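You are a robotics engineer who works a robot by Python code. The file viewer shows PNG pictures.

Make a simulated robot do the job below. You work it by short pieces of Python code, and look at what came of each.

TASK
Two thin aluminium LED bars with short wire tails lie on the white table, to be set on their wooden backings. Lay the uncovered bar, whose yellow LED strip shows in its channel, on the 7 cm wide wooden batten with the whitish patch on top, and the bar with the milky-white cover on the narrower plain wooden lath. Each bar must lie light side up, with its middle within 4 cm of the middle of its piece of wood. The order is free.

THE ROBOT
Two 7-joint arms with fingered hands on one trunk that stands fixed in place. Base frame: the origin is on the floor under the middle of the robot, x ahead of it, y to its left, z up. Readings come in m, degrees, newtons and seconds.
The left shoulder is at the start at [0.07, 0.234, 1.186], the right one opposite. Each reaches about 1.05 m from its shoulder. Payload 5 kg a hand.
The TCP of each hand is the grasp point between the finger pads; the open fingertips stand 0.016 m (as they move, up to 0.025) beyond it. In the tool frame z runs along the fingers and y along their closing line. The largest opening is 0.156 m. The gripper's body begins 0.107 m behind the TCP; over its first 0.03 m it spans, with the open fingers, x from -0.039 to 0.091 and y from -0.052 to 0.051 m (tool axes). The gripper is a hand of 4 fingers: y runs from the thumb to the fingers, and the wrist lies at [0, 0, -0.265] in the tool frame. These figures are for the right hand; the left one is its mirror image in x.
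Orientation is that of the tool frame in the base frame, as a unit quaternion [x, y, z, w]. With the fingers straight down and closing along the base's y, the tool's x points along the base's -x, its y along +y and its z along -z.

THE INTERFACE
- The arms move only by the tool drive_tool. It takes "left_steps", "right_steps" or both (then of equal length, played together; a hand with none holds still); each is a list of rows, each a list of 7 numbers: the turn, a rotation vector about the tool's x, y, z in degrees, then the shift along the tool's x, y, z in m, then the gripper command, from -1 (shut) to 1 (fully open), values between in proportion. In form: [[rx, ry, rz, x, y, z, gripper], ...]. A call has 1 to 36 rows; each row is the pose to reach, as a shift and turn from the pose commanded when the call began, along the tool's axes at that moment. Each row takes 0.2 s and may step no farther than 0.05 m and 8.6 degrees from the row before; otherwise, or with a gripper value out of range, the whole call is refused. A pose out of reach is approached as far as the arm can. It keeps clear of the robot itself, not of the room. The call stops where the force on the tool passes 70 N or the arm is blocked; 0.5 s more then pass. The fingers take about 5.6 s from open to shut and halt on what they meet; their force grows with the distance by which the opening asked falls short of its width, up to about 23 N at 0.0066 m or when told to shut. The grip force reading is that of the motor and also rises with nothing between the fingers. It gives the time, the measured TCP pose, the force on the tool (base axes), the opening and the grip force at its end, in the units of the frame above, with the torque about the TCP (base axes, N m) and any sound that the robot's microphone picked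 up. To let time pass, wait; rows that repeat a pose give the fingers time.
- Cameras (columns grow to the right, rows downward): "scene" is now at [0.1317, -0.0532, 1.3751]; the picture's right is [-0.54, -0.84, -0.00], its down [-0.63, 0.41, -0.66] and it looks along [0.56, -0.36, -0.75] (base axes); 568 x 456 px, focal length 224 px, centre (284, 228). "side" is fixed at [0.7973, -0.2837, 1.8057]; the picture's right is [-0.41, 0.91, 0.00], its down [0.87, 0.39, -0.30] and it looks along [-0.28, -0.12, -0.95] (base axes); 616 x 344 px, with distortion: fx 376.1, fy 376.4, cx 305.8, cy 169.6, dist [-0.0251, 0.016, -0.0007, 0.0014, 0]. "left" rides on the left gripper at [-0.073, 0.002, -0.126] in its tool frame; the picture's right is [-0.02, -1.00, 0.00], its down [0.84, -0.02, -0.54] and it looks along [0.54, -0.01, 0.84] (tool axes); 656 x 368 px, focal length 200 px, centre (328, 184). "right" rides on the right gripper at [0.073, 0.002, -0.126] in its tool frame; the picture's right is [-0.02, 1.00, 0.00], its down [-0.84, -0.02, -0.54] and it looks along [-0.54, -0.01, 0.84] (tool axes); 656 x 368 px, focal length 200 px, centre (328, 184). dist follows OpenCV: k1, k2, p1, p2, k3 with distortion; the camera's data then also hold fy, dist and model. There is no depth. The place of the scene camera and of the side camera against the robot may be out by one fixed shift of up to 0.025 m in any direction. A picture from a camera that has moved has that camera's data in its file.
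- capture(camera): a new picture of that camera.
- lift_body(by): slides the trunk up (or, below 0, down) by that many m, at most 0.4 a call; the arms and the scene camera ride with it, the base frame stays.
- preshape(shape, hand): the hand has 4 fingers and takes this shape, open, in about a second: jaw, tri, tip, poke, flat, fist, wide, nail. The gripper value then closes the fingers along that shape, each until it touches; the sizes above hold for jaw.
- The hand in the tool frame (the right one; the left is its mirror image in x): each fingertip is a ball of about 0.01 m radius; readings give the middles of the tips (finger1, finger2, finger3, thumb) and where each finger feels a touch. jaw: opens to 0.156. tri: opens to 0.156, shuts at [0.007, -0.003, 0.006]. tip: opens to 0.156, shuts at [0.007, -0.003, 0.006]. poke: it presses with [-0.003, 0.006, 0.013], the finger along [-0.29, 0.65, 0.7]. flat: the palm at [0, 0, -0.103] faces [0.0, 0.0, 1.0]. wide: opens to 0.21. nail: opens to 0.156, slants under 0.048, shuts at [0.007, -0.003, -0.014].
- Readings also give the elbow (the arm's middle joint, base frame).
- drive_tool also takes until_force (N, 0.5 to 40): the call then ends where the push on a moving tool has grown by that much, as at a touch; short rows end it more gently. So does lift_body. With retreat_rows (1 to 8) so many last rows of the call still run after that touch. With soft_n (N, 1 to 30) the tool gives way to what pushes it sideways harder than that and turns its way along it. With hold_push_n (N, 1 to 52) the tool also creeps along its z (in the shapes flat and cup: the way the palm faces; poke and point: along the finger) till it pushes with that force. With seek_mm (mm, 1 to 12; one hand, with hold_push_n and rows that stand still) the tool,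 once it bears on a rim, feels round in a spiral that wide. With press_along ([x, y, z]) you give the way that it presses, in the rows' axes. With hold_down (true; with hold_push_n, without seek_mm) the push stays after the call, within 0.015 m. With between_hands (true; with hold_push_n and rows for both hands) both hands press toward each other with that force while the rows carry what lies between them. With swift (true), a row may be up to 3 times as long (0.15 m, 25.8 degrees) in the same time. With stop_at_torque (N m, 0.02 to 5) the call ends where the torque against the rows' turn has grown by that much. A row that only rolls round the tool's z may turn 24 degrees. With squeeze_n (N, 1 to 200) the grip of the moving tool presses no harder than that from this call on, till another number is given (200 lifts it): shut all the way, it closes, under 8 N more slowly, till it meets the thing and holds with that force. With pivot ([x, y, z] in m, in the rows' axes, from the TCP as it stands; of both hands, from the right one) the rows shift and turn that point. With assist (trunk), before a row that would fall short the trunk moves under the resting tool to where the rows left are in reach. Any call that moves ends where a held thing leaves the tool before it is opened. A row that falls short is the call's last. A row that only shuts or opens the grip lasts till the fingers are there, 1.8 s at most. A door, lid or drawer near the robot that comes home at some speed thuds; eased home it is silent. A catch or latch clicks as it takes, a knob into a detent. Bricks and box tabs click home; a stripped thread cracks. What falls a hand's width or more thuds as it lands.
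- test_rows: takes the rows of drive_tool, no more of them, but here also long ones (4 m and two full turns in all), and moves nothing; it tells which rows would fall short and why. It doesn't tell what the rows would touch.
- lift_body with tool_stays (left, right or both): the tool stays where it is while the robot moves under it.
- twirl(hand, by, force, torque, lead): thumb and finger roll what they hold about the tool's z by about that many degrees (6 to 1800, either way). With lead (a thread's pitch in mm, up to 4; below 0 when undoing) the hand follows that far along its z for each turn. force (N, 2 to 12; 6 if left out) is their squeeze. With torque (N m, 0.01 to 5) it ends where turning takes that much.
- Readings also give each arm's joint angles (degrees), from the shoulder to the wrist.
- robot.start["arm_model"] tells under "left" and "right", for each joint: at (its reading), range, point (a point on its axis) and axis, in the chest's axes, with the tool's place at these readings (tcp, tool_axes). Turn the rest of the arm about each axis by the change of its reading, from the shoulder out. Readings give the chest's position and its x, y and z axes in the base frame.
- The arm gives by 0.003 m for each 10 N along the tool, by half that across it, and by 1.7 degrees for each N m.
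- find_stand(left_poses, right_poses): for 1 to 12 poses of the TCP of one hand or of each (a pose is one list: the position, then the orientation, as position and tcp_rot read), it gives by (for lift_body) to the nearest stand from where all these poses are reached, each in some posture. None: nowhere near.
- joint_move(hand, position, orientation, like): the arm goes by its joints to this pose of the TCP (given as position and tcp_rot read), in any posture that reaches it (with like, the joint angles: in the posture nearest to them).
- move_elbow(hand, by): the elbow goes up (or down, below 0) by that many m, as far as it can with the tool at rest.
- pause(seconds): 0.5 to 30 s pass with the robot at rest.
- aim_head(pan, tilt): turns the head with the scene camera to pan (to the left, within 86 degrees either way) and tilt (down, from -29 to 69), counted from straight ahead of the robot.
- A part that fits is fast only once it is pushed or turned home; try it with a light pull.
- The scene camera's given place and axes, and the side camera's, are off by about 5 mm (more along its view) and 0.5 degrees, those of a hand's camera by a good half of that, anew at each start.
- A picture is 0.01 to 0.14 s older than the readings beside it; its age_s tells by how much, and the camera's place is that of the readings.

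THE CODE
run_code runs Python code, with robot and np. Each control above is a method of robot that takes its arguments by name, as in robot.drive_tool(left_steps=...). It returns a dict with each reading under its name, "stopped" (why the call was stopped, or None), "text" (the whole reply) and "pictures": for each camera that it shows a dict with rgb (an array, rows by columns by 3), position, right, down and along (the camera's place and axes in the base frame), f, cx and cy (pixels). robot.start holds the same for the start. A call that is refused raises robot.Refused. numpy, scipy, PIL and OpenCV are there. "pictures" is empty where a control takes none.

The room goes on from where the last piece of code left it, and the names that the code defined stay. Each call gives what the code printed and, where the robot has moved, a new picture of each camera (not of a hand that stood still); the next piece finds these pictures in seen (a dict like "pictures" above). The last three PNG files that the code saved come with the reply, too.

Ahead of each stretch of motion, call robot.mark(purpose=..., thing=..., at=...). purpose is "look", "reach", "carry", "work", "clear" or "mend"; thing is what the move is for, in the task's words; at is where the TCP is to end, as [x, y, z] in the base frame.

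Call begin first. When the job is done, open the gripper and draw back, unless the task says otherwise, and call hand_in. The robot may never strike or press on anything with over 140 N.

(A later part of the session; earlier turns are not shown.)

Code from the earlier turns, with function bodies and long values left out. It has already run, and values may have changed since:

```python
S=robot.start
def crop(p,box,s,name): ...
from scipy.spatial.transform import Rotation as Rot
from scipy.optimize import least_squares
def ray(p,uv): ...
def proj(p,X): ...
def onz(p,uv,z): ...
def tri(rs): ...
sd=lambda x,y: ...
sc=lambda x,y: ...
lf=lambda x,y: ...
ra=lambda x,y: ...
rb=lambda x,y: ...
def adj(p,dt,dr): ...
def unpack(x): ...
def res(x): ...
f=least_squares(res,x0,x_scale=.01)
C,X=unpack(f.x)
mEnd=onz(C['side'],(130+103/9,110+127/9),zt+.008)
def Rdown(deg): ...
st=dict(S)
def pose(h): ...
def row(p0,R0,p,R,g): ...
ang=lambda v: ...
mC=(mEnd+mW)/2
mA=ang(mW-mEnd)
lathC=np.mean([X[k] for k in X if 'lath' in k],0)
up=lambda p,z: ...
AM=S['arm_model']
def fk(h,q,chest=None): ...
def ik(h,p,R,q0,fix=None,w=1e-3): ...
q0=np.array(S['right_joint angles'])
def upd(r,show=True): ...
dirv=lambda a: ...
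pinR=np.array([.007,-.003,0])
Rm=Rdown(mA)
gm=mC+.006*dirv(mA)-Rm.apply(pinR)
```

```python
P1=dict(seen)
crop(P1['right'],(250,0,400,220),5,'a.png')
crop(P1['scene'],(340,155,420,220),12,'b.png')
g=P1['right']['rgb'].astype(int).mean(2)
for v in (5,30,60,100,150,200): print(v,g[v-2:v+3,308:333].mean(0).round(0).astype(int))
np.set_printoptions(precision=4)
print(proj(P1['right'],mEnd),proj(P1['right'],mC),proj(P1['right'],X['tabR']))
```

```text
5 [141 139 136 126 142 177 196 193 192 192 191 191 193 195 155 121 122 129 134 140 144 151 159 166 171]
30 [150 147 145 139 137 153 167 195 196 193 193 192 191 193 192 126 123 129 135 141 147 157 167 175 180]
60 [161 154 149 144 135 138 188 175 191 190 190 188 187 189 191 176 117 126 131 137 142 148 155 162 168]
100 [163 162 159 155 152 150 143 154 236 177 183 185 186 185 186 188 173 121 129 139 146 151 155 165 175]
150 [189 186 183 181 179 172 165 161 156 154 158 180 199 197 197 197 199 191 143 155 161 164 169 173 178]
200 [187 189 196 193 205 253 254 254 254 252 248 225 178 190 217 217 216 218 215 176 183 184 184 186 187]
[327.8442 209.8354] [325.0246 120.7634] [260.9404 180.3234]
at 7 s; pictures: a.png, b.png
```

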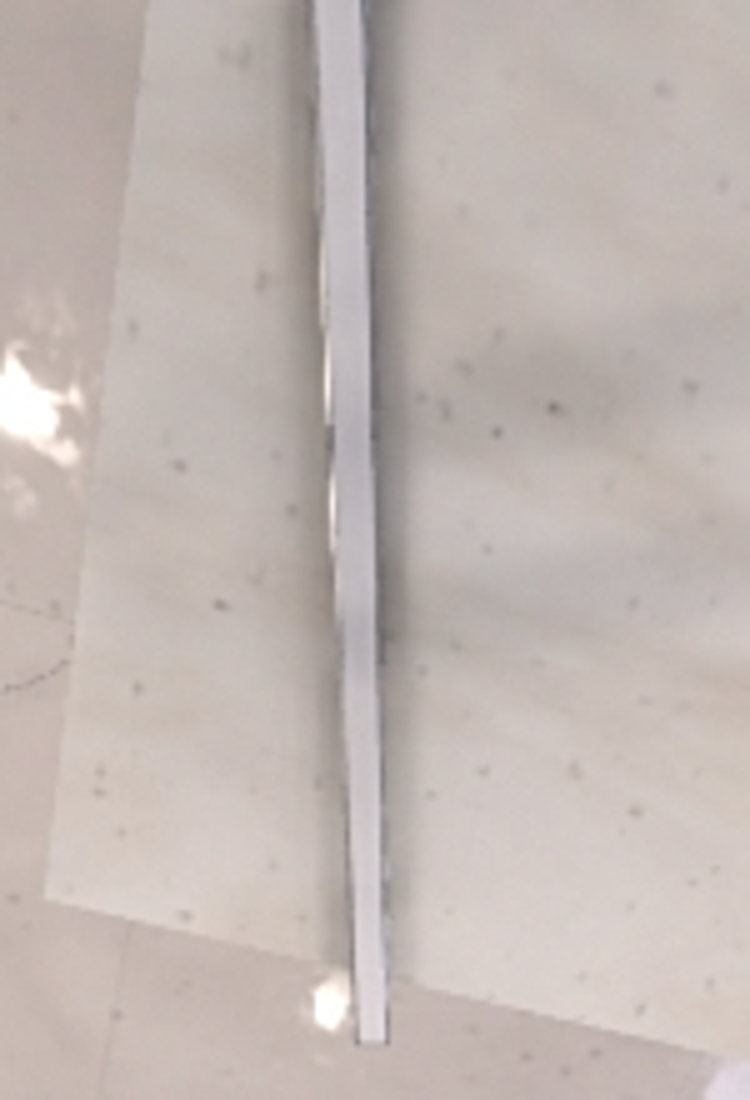

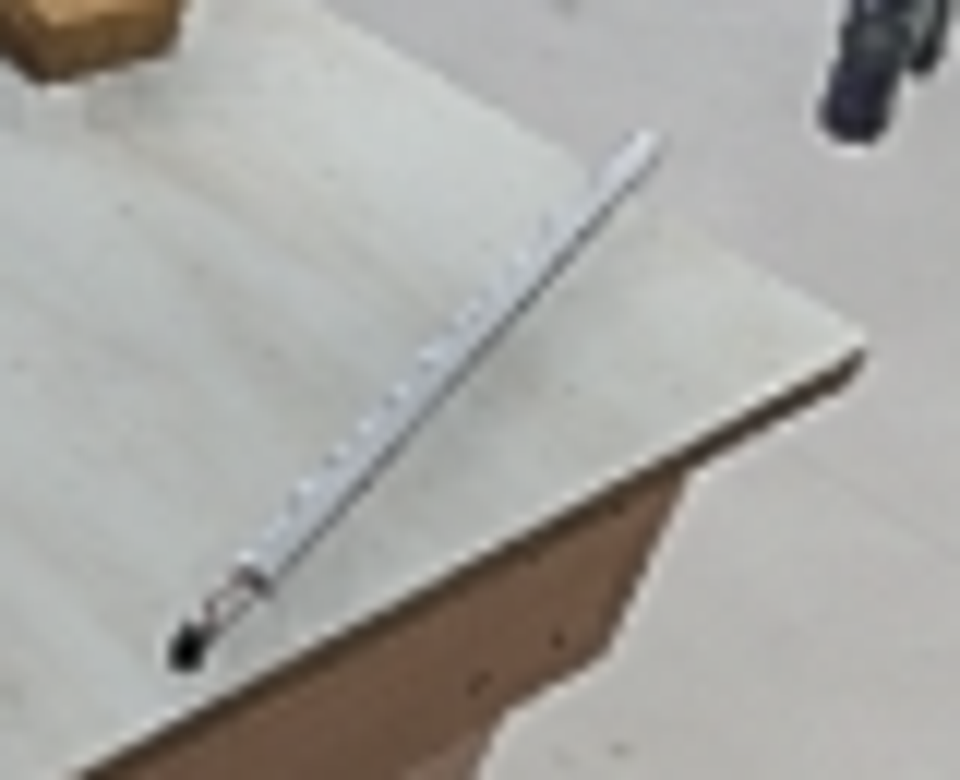

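```python
a=onz(P1['right'],(317.6,5.5),.803); b=onz(P1['right'],(324.4,208.7),.803)
print(a,b,ang(a-b),np.linalg.norm(onz(P1['right'],(311.7,5.5),.803)-onz(P1['right'],(323.3,5.5),.803)))
mA=ang(a-b); mC1=b+.15*dirv(mA); print(mC1,mC)
from scipy.spatial.transform import Slerp
ease=lambda t:t*t*(3-2*t)
G=lambda w:2*w/.156-1
def line(h,p,R,n,g,g0=None):
    p0,R0=pose(h); sl=Slerp([0,1],Rot.concatenate([R0,R])); rows=[]
    for i in range(1,n+1):
        s=ease(i/n); rows.append(row(p0,R0,p0+(np.array(p)-p0)*s,sl(s),g if g0 is None else g0+(g-g0)*min(1,i/(n-1))))
    return rows
def brief(r,h):
    upd(r,False); print('stopped',r['stopped'],'t',r['t'])
    o='left' if h=='right' else 'right'
    print('\n'.join(l for l in r['text'].split('\n') if not l.startswith((o,'chest axes','head','trunk','t:'))))
Rm=Rdown(mA); gm=(.75*mC1+.25*mC)+.006*dirv(mA)-Rm.apply(pinR)
robot.mark(purpose='reach',thing='bar with the milky-white cover',at=[*map(float,up(gm,.795))])
r=robot.drive_tool(right_steps=line('right',up(gm,.83),Rm,24,G(.025),1.)); brief(r,'right')
```

```text
[ 0.5056 -0.6469  0.803 ] [ 0.5819 -0.8964  0.803 ] 107.00184726527041 0.011524180642005232
[ 0.538 -0.753  0.803] [ 0.5431 -0.7539  0.8028]
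stopped None t 12.3
right_position: [0.5407, -0.7524, 0.829]
right_tcp_rot: [0.593, 0.805, -0.001, -0.001]
right_contact_force: [0.1, 0.5, -0.1]
right_torque: [0.02, 0.01, 0.03]
right_gripper_width: 0.0244
right_grip_force: 0.1
right_shape: nail
right_fingertips: [[0.0222, 0.0175, -0.0145], [-0.0217, 0.0183, -0.0158], [-0.0221, -0.0183, -0.0169], [0.0221, -0.0221, -0.015]]
right_joint angles: [43.4, 79.2, -46.8, 71.2, 83.3, -84.9, -27.9]
right_elbow: [0.1494, -0.5741, 1.1369]
right joints allow a turn about the tool's z of: [200.0, -140.0]
chest position: [0.0, -0.0007, 1.187]
at 12 s; pictures: scene, right, side
```

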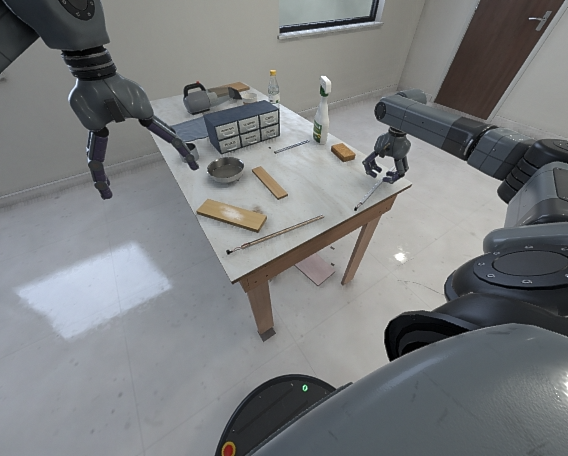

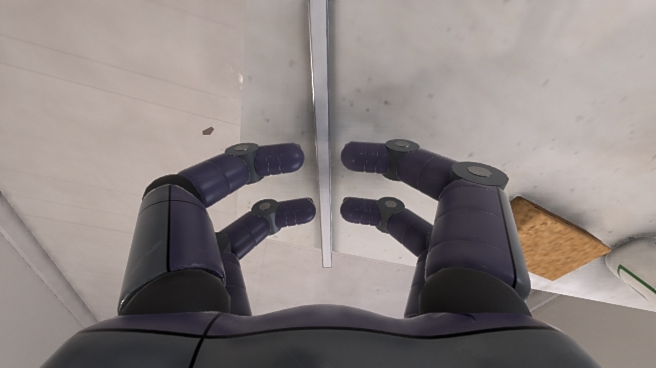

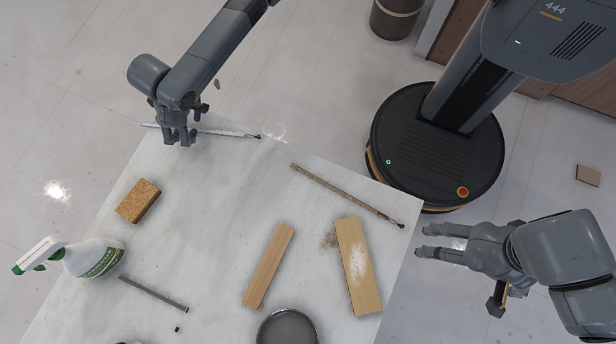

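```python
P2=dict(seen); p=P2['right']
crop(p,(260,100,400,280),6,'a.png')
g=p['rgb'].astype(int).mean(2)
for v in (5,60,120,180,240,262): print(v,g[v-2:v+3,304:336].mean(0).round(0).astype(int))
p0,R0=pose('right')
for t in st['right_fingertips']: print(t,proj(p,p0+R0.apply(t)))
for v in (156,209): print(v,g[v-1:v+2,298:348].mean(0).round(0).astype(int))
```

```text
5 [116 114 114 117 132 116 154 165 165 170 171 171 172 172 172 172 172 173 174 174 179 169 108 132 102 102 108 110 111 119 127 135]
60 [130 125 119 116 112 106 128 229 137 159 169 168 169 170 170 169 169 169 169 168 170 173 163  96  99 102 106 106 107 110 118 128]
120 [109 105 102  97  93  89  87  85  79  80  90  84 126 134 132 135 136 136 138 140 141 143 147 149  92  85  98  98  98 101 104 108]
180 [140 137 134 131 128 125 122 119 117 112 109 106 103 109 111 135 140 142 142 144 146 146 145 146 145 118 148 114 112 116 117 120]
240 [186 185 185 185 186 184 184 184 184 180 174 169 164 161 159 156 153 125 181 201 200 198 198 198 199 200 152 180 148 149 155 165]
262 [181 180 181 181 182 182 182 182 182 182 181 180 181 181 181 180 182 182 132 187 206 203 201 200 201 204 203 157 176 177 176 176]
[0.0222, 0.0175, -0.0145] [355.2149 153.9935]
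[-0.0217, 0.0183, -0.0158] [353.6767 211.2291]
[-0.0221, -0.0183, -0.0169] [302.4963 213.7227]
[0.0221, -0.0221, -0.015] [289.4081 156.1429]
156 [ 76  67  64  63  61  67  94 116 110 108 106 102  99  96  94  92  89  92 121 108 134 138 138 141 142 144 144 145 148 149 132 104 107  95  94  98 102 107 112
 114 116 121 108  61  51  53  53  54  54  54]
209 [ 48  48  48  48  48  47  48  49  50  52  55  58  59  54  53  51  48  73 141 138 133 117 145 186 187 185 185 187 188 186 187 183 144 137 141 144 149 156 162
 164 171 180  83  45  50  50  50  49  50  49]
at 12 s; pictures: a.png
```

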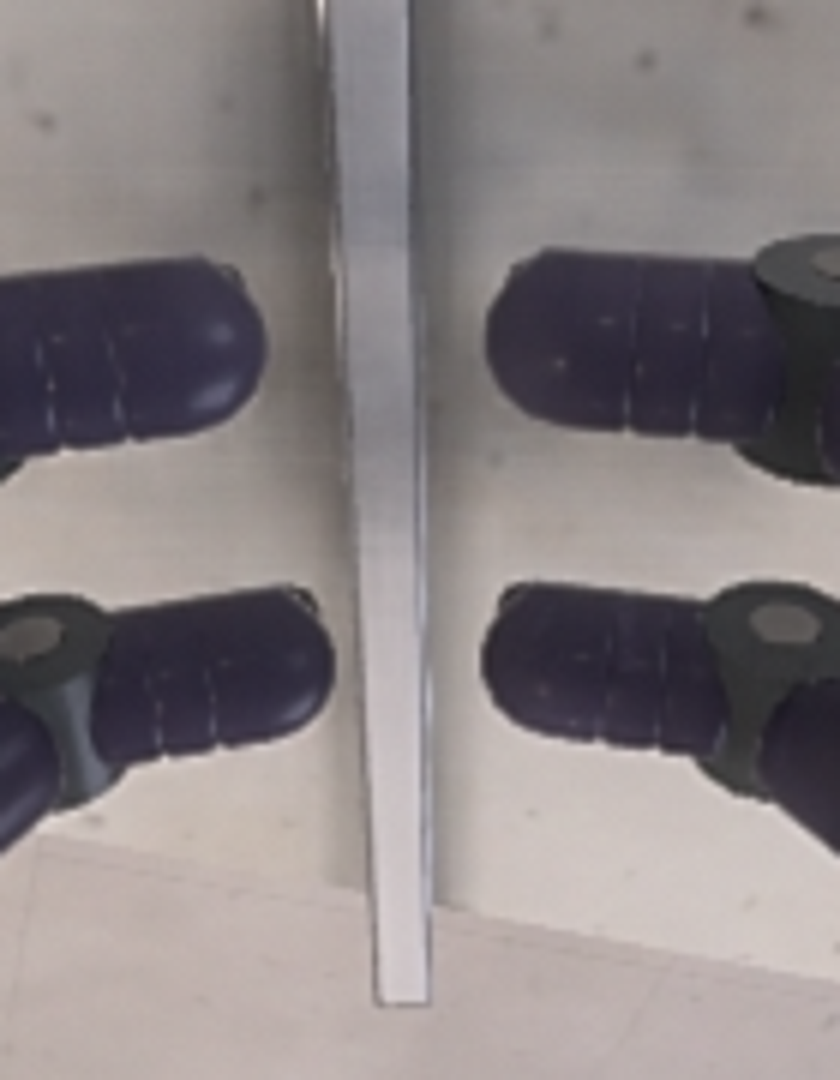

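```python
E,e=tri([ray(P1['right'],(324.4,208.7)),ray(p,(327.3,267.3))]); print(E,e)
print(tri([ray(P1['right'],(250+46/5,898/5)),ray(p,(260+37/6,100+836/6))]))
for z in (.800,.803):
    pts=[onz(p,uv,z) for uv in [(318,5.5),(319.8,60.5),(323,156.5),(326.3,240.5),(327.3,267.3)]]
    print(np.array(pts)); print(R0.inv().apply(np.array(pts)-p0), ang(pts[0]-pts[-1]), np.linalg.norm(onz(p,(307.8,5.5),z)-onz(p,(328,5.5),z)))
```

```text
[ 0.5819 -0.8991  0.7999] [np.float64(0.0005923154423120865), np.float64(0.000592315442312028)]
(array([ 0.4896, -0.8482,  0.8234]), [np.float64(0.015414218578042664), np.float64(0.015414218578042755)])
[[ 0.5094 -0.6607  0.8   ]
 [ 0.5172 -0.6868  0.8   ]
 [ 0.5369 -0.7529  0.8   ]
 [ 0.567  -0.8519  0.8   ]
 [ 0.5814 -0.8991  0.8   ]]
[[ 0.0968 -0.0026  0.029 ]
 [ 0.0696 -0.003   0.029 ]
 [ 0.0007 -0.0037  0.029 ]
 [-0.1029 -0.0043  0.029 ]
 [-0.1522 -0.0046  0.0289]] 106.79514371306604 0.01175118369224279
[[ 0.5096 -0.6611  0.803 ]
 [ 0.5173 -0.6867  0.803 ]
 [ 0.5366 -0.7515  0.803 ]
 [ 0.5662 -0.8486  0.803 ]
 [ 0.5802 -0.8949  0.803 ]]
[[ 0.0963 -0.0025  0.026 ]
 [ 0.0697 -0.0028  0.026 ]
 [ 0.0021 -0.0036  0.026 ]
 [-0.0994 -0.0041  0.026 ]
 [-0.1478 -0.0045  0.0259]] 106.79514371306605 0.011522115784011933
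at 12 s; pictures: none, as the robot has not moved
```

```python
p0,R0=pose('right')
gm=p0+R0.apply([.005,-.0028,0])
robot.mark(purpose='reach',thing='bar with the milky-white cover',at=[*map(float,up(gm,.79))])
zs=[.825,.820,.815,.810,.805,.801,.798,.796,.794,.7925,.791,.7895,.788,.7865,.785,.7835,.782]
rows=[row(p0,R0,up(p0+(gm-p0)*min(1,(i+1)/3),z),Rm,G(.029)) for i,z in enumerate(zs)]
r=robot.drive_tool(right_steps=rows,until_force=3); brief(r,'right')
```

```text
stopped stopped in row 11 (right hand): the force on the tool changed by as much as was asked; the commanded pose now lies on the row's line, as far along as the tool got t 15.1
right_position: [0.537, -0.748, 0.795]
right_tcp_rot: [0.593, 0.805, -0.002, -0.001]
right_contact_force: [0.3, 1.0, 0.4]
right_torque: [0.02, 0.0, -0.03]
right_gripper_width: 0.0291
right_grip_force: 0.1
right_shape: nail
right_fingertips: [[0.0215, 0.0243, -0.0143], [-0.0225, 0.0242, -0.0137], [-0.022, -0.0241, -0.0142], [0.0219, -0.0245, -0.0142]]
right_touch: [-, -, [-0.0224, -0.0236, -0.0041], -]
right_joint angles: [40.5, 78.7, -47.7, 71.0, 83.8, -81.1, -27.7]
right_elbow: [0.1462, -0.5743, 1.1303]
right joints allow a turn about the tool's z of: [200.0, -140.0]
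chest position: [-0.0001, -0.0005, 1.187]
stopped in row 11 (right hand): the force on the tool changed by as much as was asked; the commanded pose now lies on the row's line, as far along as the tool got
at 15 s; pictures: scene, right, side
```

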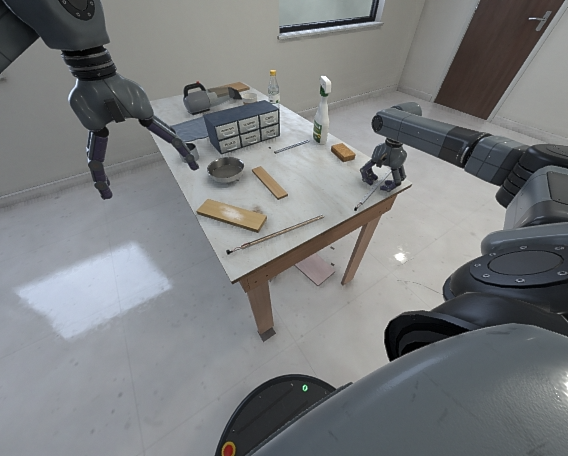

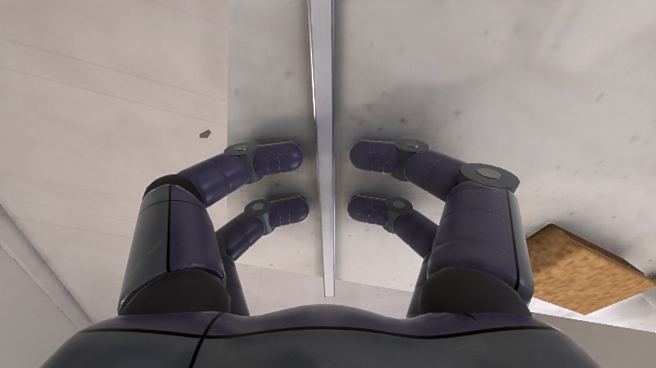

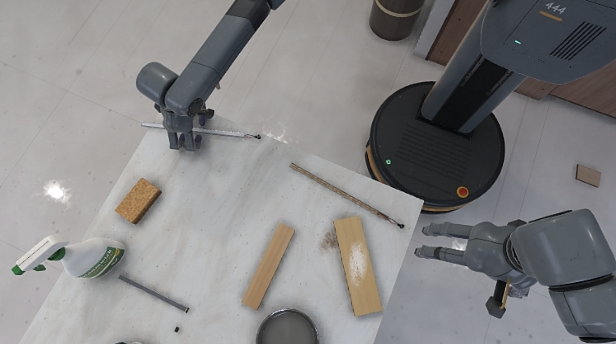

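```python
robot.mark(purpose='reach',thing='bar with the milky-white cover',at=st['right_position'] if isinstance(st['right_position'],list) else [*map(float,st['right_position'])])
r=robot.drive_tool(right_steps=[[0,0,0,0,0,0,-1]]*2,squeeze_n=5,hold_push_n=3); brief(r,'right')
crop(r['pictures']['right'] if 'right' in r['pictures'] else robot.capture(camera='right')['pictures']['right'],(250,100,410,310),5,'a.png')
```

```text
stopped None t 16.9
right_position: [0.5367, -0.7495, 0.7959]
right_tcp_rot: [0.594, 0.804, -0.002, -0.001]
right_contact_force: [1.3, 0.3, 1.7]
right_mean force: [-0.24, -0.16, 2.83]
right_torque: [0.0, -0.05, -0.05]
right_gripper_width: 0.0091
right_grip_force: 4.9
right_shape: nail
right_fingertips: [[0.0214, 0.0138, -0.0138], [-0.0225, 0.0131, -0.0144], [-0.0218, -0.0119, -0.014], [0.022, -0.0135, -0.0144]]
right_touch: [[0.0216, 0.0061, -0.0119], [-0.0217, 0.0062, -0.0117], [-0.0217, -0.0072, -0.0109], [0.0224, -0.0071, -0.0124]]
right_joint angles: [40.3, 78.8, -47.7, 71.2, 83.9, -80.9, -27.5]
right_elbow: [0.1478, -0.5746, 1.1297]
right joints allow a turn about the tool's z of: [200.0, -140.0]
chest position: [-0.0002, -0.0004, 1.187]
at 17 s; pictures: scene, right, side, a.png
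```

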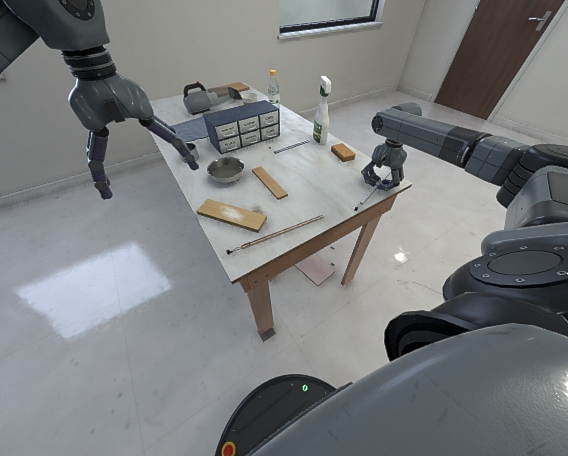

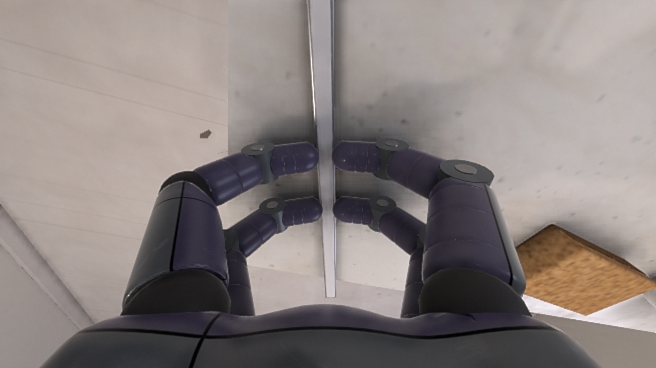

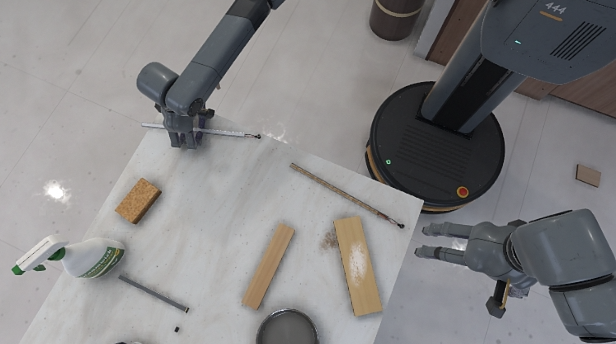

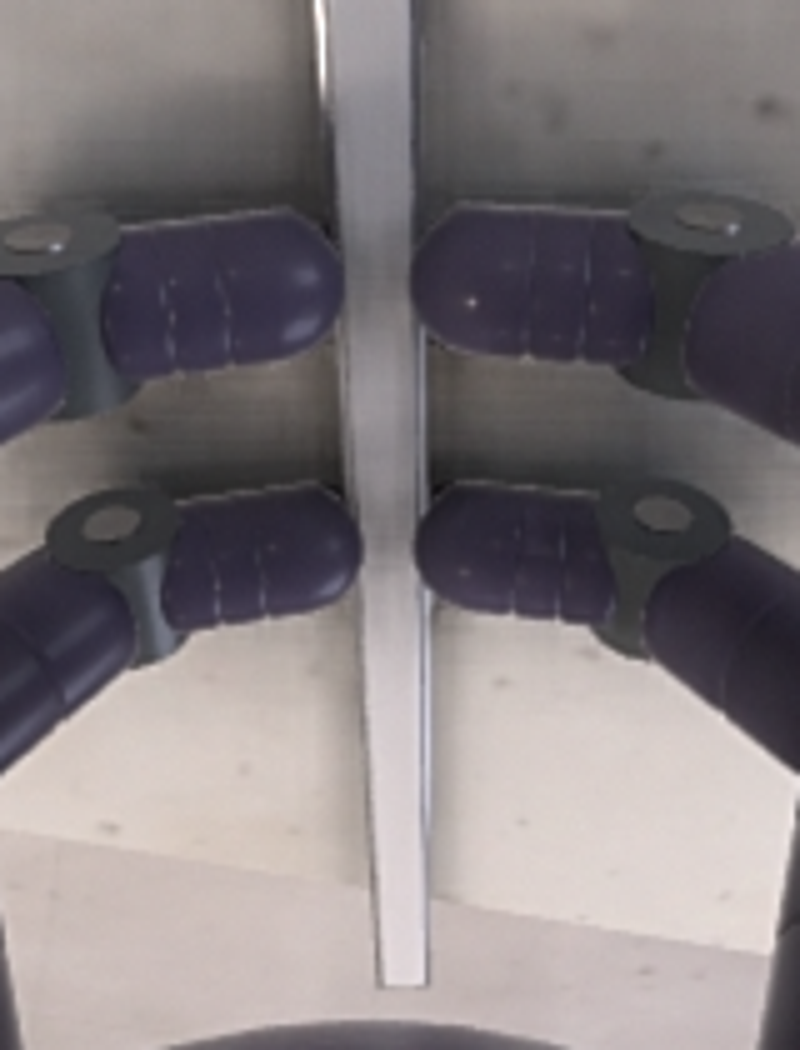

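```python
P3=dict(seen); pg,Rg=pose('right')
robot.mark(purpose='carry',thing='bar with the milky-white cover',at=[*map(float,up(lathC,.808))])
rows=[[0,0,0,0,0,-d,-1] for d in (.003,.008,.016,.024,.032,.040)]
r=robot.drive_tool(right_steps=rows); brief(r,'right')
p0,R0=pose('right')
print(robot.test_rows(right_steps=[row(p0,R0,up(lathC,z),Rdown(179),-1) for z in (.85,.80)])['text'])
crop(robot.capture(camera='scene')['pictures']['scene'],(335,130,425,220),10,'a.png')
```

```text
stopped None t 18.5
right_position: [0.5373, -0.7501, 0.8351]
right_tcp_rot: [0.593, 0.805, -0.001, -0.001]
right_contact_force: [0.3, 0.4, -0.7]
right_torque: [0.0, -0.06, 0.01]
right_gripper_width: 0.0085
right_grip_force: 4.7
right_shape: nail
right_fingertips: [[0.0221, 0.0122, -0.0139], [-0.0225, 0.0131, -0.0144], [-0.0218, -0.0119, -0.014], [0.022, -0.0135, -0.0144]]
right_touch: [[0.0174, 0.0054, -0.0069], [-0.0246, 0.006, -0.0072], [-0.0192, -0.006, -0.0072], [0.0259, -0.0068, -0.0067]]
right_joint angles: [42.1, 80.5, -45.9, 73.0, 84.1, -84.9, -27.2]
right_elbow: [0.14, -0.5751, 1.1425]
right joints allow a turn about the tool's z of: [200.0, -140.0]
chest position: [0.0, -0.0008, 1.187]
every row is in reach
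right fingertips at the last pose, as now bent (base frame): [[0.775, -0.378, 0.813], [0.819, -0.378, 0.813], [0.819, -0.404, 0.813], [0.775, -0.404, 0.814]]
at 18 s; pictures: scene, right, side, a.png
```

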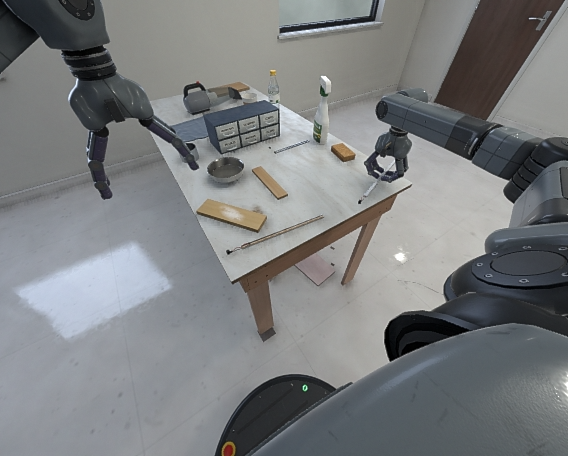

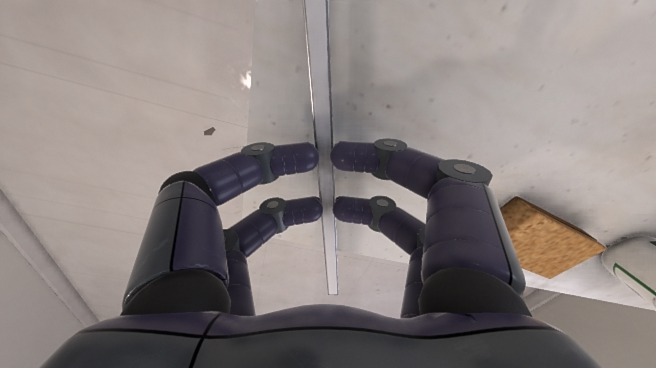

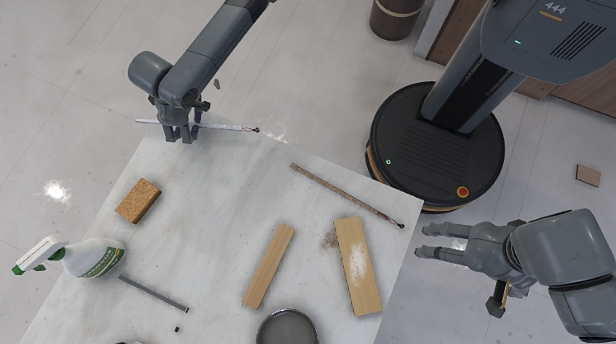

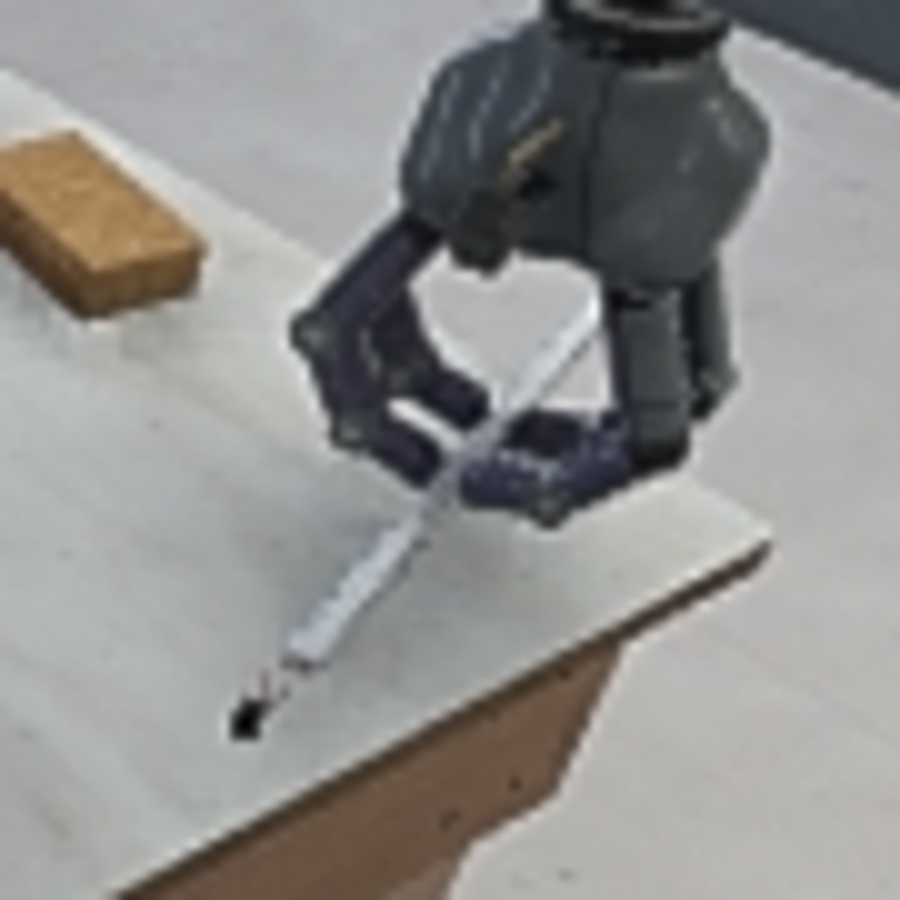

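```python
def res2(x):
    _,Xx=unpack(x); return np.r_[res(x),(Xx['tabL'][2]-.799)/.0005,(Xx['tabR'][2]-.799)/.0005]
f2=least_squares(res2,f.x,x_scale=.01); C,X=unpack(f2.x)
lathC=np.mean([X[k] for k in X if 'lath' in k],0); lathA=ang(X['lathFL']+X['lathFR']-X['lathNL']-X['lathNR'])
batC=np.mean([X[k] for k in X if 'bat' in k],0); batA=ang(X['batFL']+X['batFR']-X['batNL']-X['batNR'])
uC=(X['uEnd']+X['uWire'])/2; uA=ang(X['uWire']-X['uEnd'])
print(f2.cost,lathC,lathA,batC,batA,uC,uA)
p=seen['right']; p0,R0=pose('right')
a=R0.inv().apply(onz(p,(316.5,5),p0[2]+.011)-p0); b=R0.inv().apply(onz(p,(333,294.5),p0[2]+.011)-p0)
d=(a-b)/np.linalg.norm(a-b); mid=b+.15*d; dA=-ang(d); print(a,b,mid,dA)
Rp=Rdown(180+lathA-dA); tp=lathC-Rp.apply([mid[0],mid[1],0])
def arc(h,p,R,n,g,lift):
    p0,R0=pose(h); sl=Slerp([0,1],Rot.concatenate([R0,R])); rows=[]
    for i in range(1,n+1):
        s=ease(i/n); q=p0+(np.array(p)-p0)*s; q[2]+=lift*np.sin(np.pi*i/n)**1.5 if i<n else 0
        rows.append(row(p0,R0,q,sl(s),g))
    return rows
rows=arc('right',up(tp,.835),Rp,22,-1,.035)
t=robot.test_rows(right_steps=rows)['text']; print(t)
if 'every row is in reach' in t:
    robot.mark(purpose='carry',thing='bar with the milky-white cover',at=[*map(float,up(tp,.808))])
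    r=robot.drive_tool(right_steps=rows); brief(r,'right')
```

```text
12.464193158325742 [ 0.7921 -0.3893  0.8111] -0.9679151784900394 [ 0.6992 -0.1846  0.8157] 35.34686553321648 [ 0.5402 -0.3021  0.8039] 83.75775318906969
[ 0.0908 -0.0036 -0.011 ] [-0.1399  0.0005 -0.0111] [ 0.0101 -0.0022 -0.011 ] 1.0222062977195192
every row is in reach
right fingertips at the last pose, as now bent (base frame): [[0.784, -0.375, 0.848], [0.828, -0.376, 0.848], [0.826, -0.402, 0.848], [0.782, -0.401, 0.849]]
stopped None t 23.3
right_position: [0.8063, -0.3896, 0.8336]
right_tcp_rot: [0.022, 1.0, -0.001, 0.004]
right_contact_force: [0.1, -0.8, 0.0]
right_torque: [0.04, -0.03, 0.03]
right_gripper_width: 0.0085
right_grip_force: 5.3
right_shape: nail
right_fingertips: [[0.0221, 0.0122, -0.0139], [-0.0225, 0.0131, -0.0144], [-0.0218, -0.0119, -0.014], [0.022, -0.0135, -0.0144]]
right_touch: [[0.0176, 0.0052, -0.0068], [-0.0259, 0.0058, -0.007], [-0.019, -0.0061, -0.0071], [0.0264, -0.0072, -0.0068]]
right_joint angles: [68.9, 31.6, -58.7, 51.0, 63.4, -92.9, -73.8]
right_elbow: [0.3693, -0.397, 1.0874]
right joints allow a turn about the tool's z of: [260.0, -100.0]
chest position: [-0.0002, -0.0006, 1.1871]
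at 23 s; pictures: scene, right, side
```

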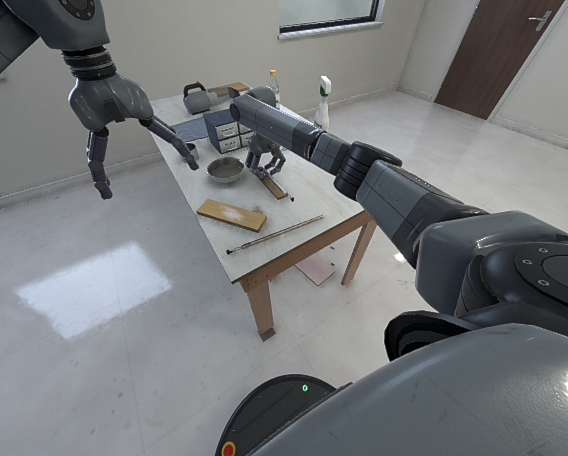

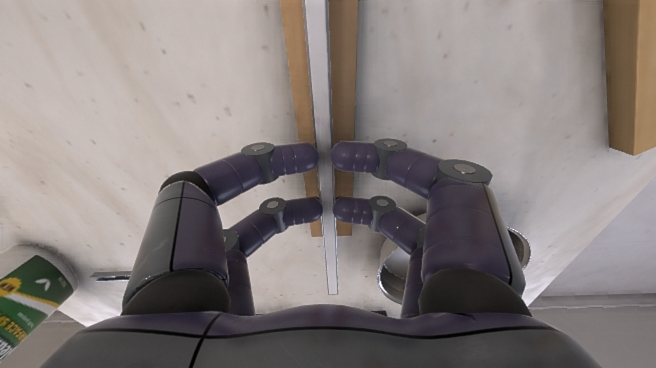

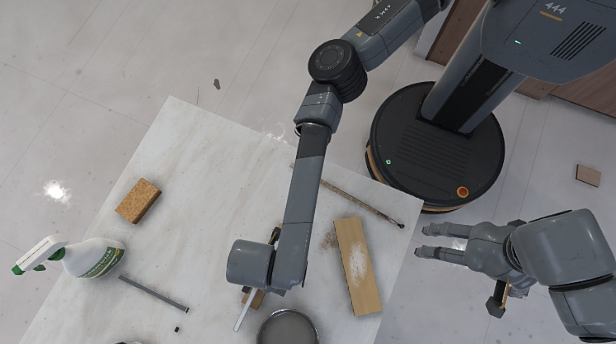

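```python
P4=dict(seen); p=P4['right']; p0,R0=pose('right')
crop(p,(260,0,400,310),4,'a.png')
print('end at grasp',Rg.inv().apply(onz(P3['right'],(330.5,297.5),.8075)-pg), onz(P3['right'],(330.5,297.5),.8075), tri([ray(P3['right'],(330.5,297.5)),ray(P1['right'],(324.4,208.7)),ray(P2['right'],(327.3,267.3))]))
c=p['rgb'].astype(int); w=c[...,0]-c[...,2]
for v in (5,60,120,232):
    idx=np.where(w[v-1:v+2,265:375].mean(0)>32)[0]+265
    A,B=onz(p,(idx.min(),v+.5),.8115),onz(p,(idx.max()+1,v+.5),.8115); print(v,idx.min(),idx.max(),(A+B)/2,np.linalg.norm(A-B))
print('lath end',onz(p,(331.3,236.3),.8115))
print('bar',p0+R0.apply(a),p0+R0.apply(b))
s=dict(C['side']); s['rgb']=P4['side']['rgb']; crop(s,(210,210,320,344),8,'b.png')
print(onz(s,(235.7,331),p0[2]+.011))
```

```text
end at grasp [-0.1431  0.0002 -0.0115] [ 0.579  -0.8862  0.8075] (array([ 0.5819, -0.898 ,  0.801 ]), [np.float64(0.0005537463085388007), np.float64(0.0003531123841732908), np.float64(0.0009043769884122645)])
5 280 356 [ 0.7093 -0.3884  0.8115] 0.04275496950575126
60 287 355 [ 0.7353 -0.3889  0.8115] 0.04327219843226925
120 296 352 [ 0.7726 -0.39    0.8115] 0.0416246294100201
232 311 350 [ 0.8896 -0.3922  0.8115] 0.04214609863924348
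lath end [ 0.8954 -0.3922  0.8115]
bar [ 0.7153 -0.3892  0.8438] [ 0.946  -0.3952  0.8458]
[ 0.9605 -0.3923  0.8446]
at 23 s; pictures: a.png, b.png
```

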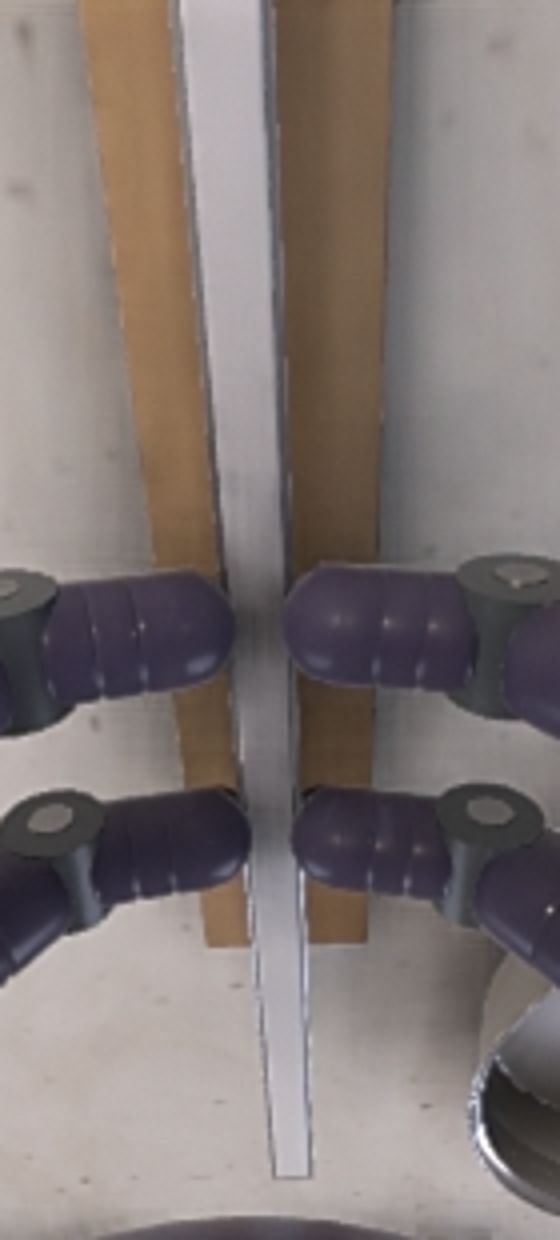

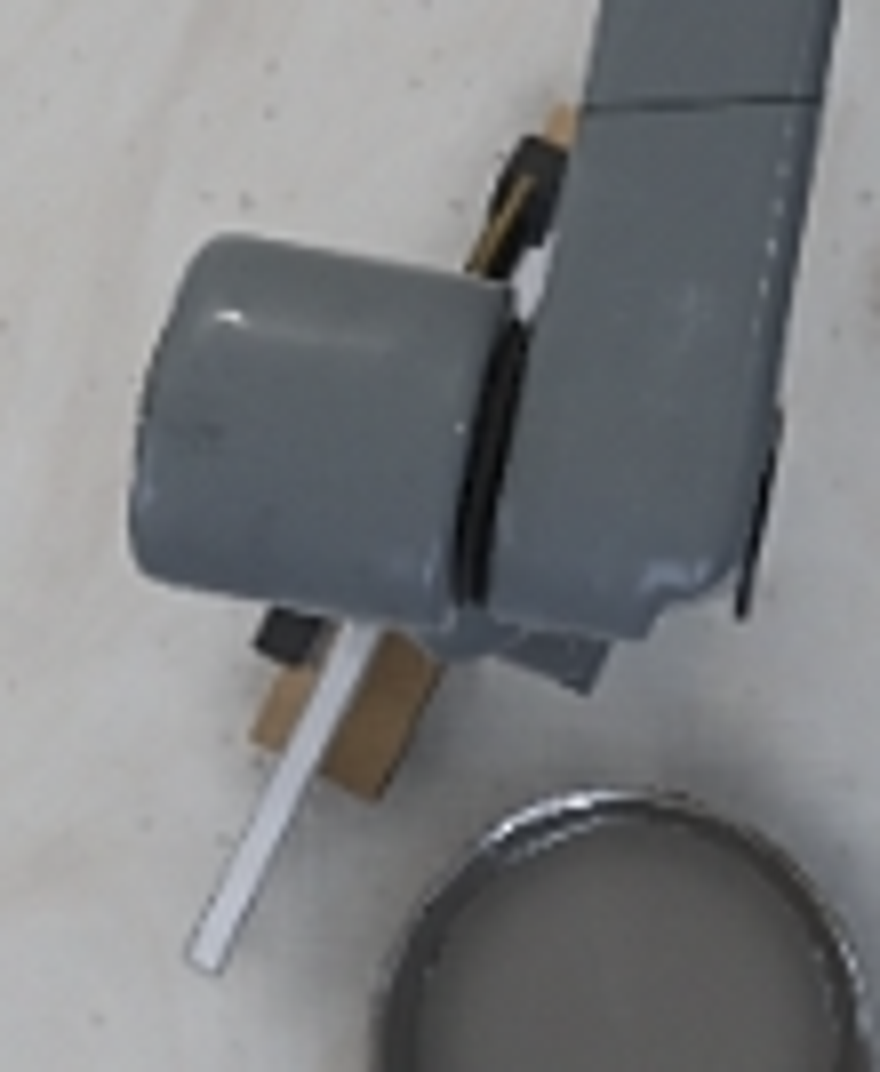

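```python
tp=p0+np.array([-.016,.0012,0]); Rp=Rdown(177.8)
robot.mark(purpose='carry',thing='bar with the milky-white cover',at=[*map(float,up(tp,.808))])
zs=[.832,.829,.826,.822,.818,.815,.813,.811,.8095,.808,.8068,.8056,.8044,.8032,.802,.801]
rows=[row(p0,R0,up(p0+(tp-p0)*min(1,(i+1)/5),z),Rp,-1) for i,z in enumerate(zs)]
r=robot.drive_tool(right_steps=rows,until_force=2.5); brief(r,'right')
```

```text
stopped stopped in row 11 (right hand): the force on the tool changed by as much as was asked; the commanded pose now lies on the row's line, as far along as the tool got t 26.0
right_position: [0.79, -0.3868, 0.8114]
right_tcp_rot: [0.017, 1.0, 0.002, -0.002]
right_contact_force: [-0.4, 0.1, 0.9]
right_torque: [0.03, -0.02, 0.01]
right_gripper_width: 0.0085
right_grip_force: 5.3
right_shape: nail
right_fingertips: [[0.0221, 0.0122, -0.0139], [-0.0225, 0.0131, -0.0144], [-0.0218, -0.0119, -0.014], [0.022, -0.0135, -0.0144]]
right_touch: [[0.0167, 0.0053, -0.0062], [-0.0252, 0.006, -0.0071], [-0.0198, -0.0056, -0.0073], [0.0271, -0.007, -0.0057]]
right_joint angles: [66.1, 34.2, -59.4, 55.4, 64.9, -91.9, -72.5]
right_elbow: [0.3537, -0.4087, 1.077]
right joints allow a turn about the tool's z of: [260.0, -100.0]
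chest position: [-0.0001, -0.0004, 1.1869]
stopped in row 11 (right hand): the force on the tool changed by as much as was asked; the commanded pose now lies on the row's line, as far along as the tool got
at 26 s; pictures: scene, right, side
```

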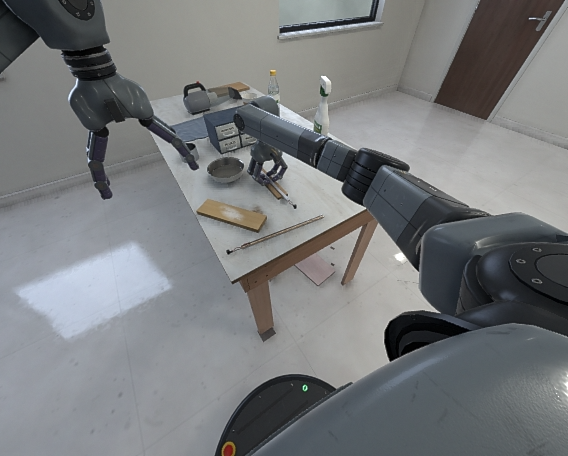

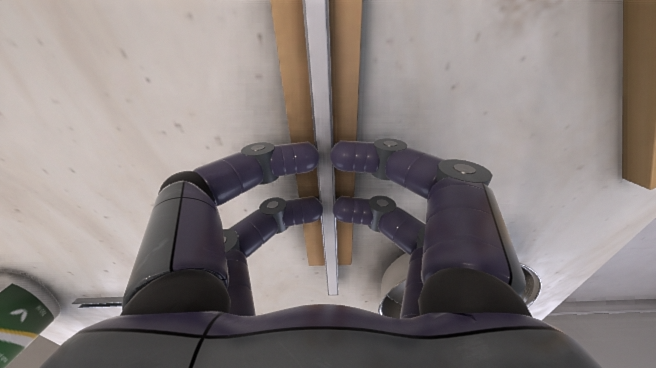

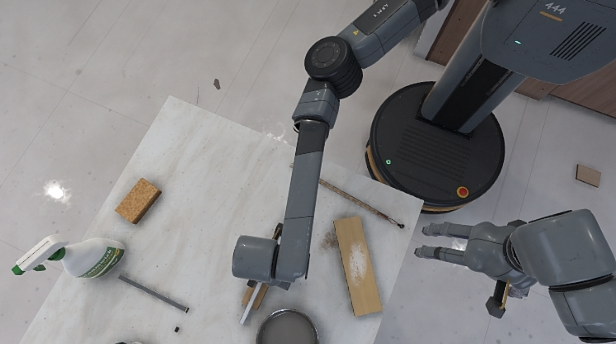

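```python
def bez(h,ctrl,R,n,g,rot_from=0.):
    p0,R0=pose(h); sl=Slerp([0,1],Rot.concatenate([R0,R])); Pn=np.array([p0,*ctrl]); rows=[]
    for i in range(1,n+1):
        s=ease(i/n); Q=Pn.copy()
        while len(Q)>1: Q=Q[:-1]*(1-s)+Q[1:]*s
        rows.append(row(p0,R0,Q[0],sl(np.clip((s-rot_from)/(1-rot_from),0,1)),g(i/n) if callable(g) else g))
    return rows
p0,R0=pose('right'); end=np.array([.60,-.62,.96])
rows=[[0,0,0,0,0,0,G(.028)]]+bez('right',[p0+[0,0,.07],p0+[0,0,.14],end],R0,16,G(.028))
t=robot.test_rows(right_steps=rows)['text']; print(t)
robot.mark(purpose='clear',thing='bar with the milky-white cover',at=[*map(float,end)])
r=robot.drive_tool(right_steps=rows); brief(r,'right')
```

```text
every row is in reach
right fingertips at the last pose, as now bent (base frame): [[0.577, -0.606, 0.974], [0.621, -0.607, 0.974], [0.62, -0.633, 0.974], [0.576, -0.632, 0.975]]
stopped None t 30.9
right_position: [0.5981, -0.6202, 0.96]
right_tcp_rot: [0.018, 1.0, -0.001, -0.003]
right_contact_force: [0.0, -0.6, -0.1]
right_torque: [-0.03, 0.01, 0.0]
right_gripper_width: 0.026
right_grip_force: 0.1
right_shape: nail
right_fingertips: [[0.0225, 0.0229, -0.0138], [-0.0217, 0.0229, -0.0145], [-0.0216, -0.0224, -0.0143], [0.0223, -0.023, -0.0145]]
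right_joint angles: [56.5, 75.2, -45.0, 86.0, 80.8, -102.0, -81.4]
right_elbow: [0.1763, -0.5679, 1.1443]
right joints allow a turn about the tool's z of: [250.0, -90.0]
chest position: [0.0, -0.0012, 1.1871]
at 31 s; pictures: scene, right, side
```

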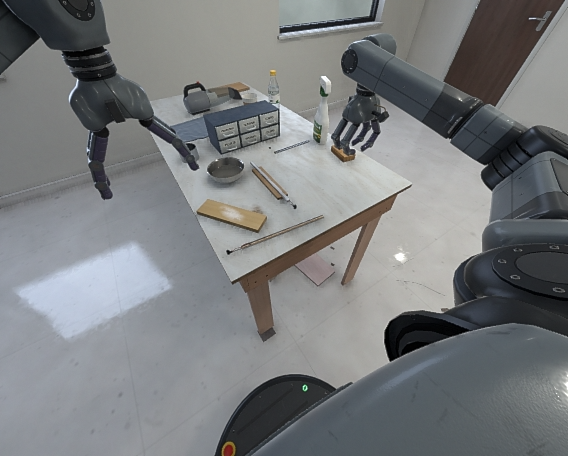

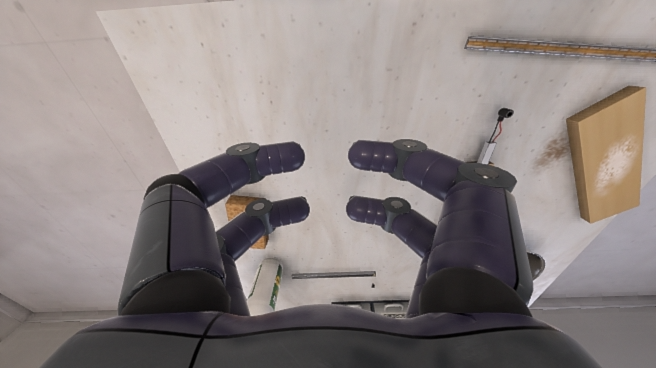

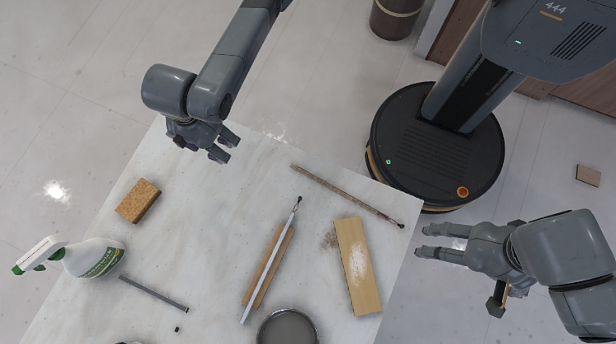

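```python
P5=dict(seen); crop(P5['side'],(220,150,410,335),5,'a.png')
Ru=Rdown(uA+180); gu=uC+.005*dirv(uA)
p0,R0=pose('left')
mk=lambda:bez('left',[up(gu,.97),up(gu,.832)],Ru,26,lambda t:1+(G(.029)-1)*min(1,t*26/24))
t=robot.test_rows(left_steps=mk())['text']; print(t)
if 'every row is in reach' in t:
    robot.mark(purpose='reach',thing='uncovered bar with the yellow LED strip',at=[*map(float,up(gu,.795))])
    upd(robot.preshape(shape='nail',hand='left'),False)
    r=robot.drive_tool(left_steps=mk()); brief(r,'left')
```

```text
every row is in reach
left fingertips at the last pose, as now bent (base frame): [[0.455, -0.265, 0.828], [0.45, -0.309, 0.828], [0.625, -0.328, 0.827], [0.63, -0.284, 0.827]]
stopped None t 37.4
left_position: [0.5417, -0.2973, 0.8328]
left_tcp_rot: [-0.668, 0.745, 0.001, 0.0]
left_contact_force: [-0.3, -0.1, -0.2]
left_torque: [-0.02, -0.03, 0.01]
left_gripper_width: 0.028
left_grip_force: 0.0
left_shape: nail
left_fingertips: [[-0.0221, 0.0238, -0.0134], [0.0216, 0.0231, -0.0139], [0.0228, -0.0228, -0.0138], [-0.0215, -0.0242, -0.0141]]
left_joint angles: [80.6, -17.4, -90.2, 46.7, -98.3, 85.9, 58.2]
left_elbow: [0.3892, 0.0974, 1.1351]
left joints allow a turn about the tool's z of: [230.0, -110.0]
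chest position: [0.0001, -0.0013, 1.1872]
at 37 s; pictures: scene, left, side, a.png
```

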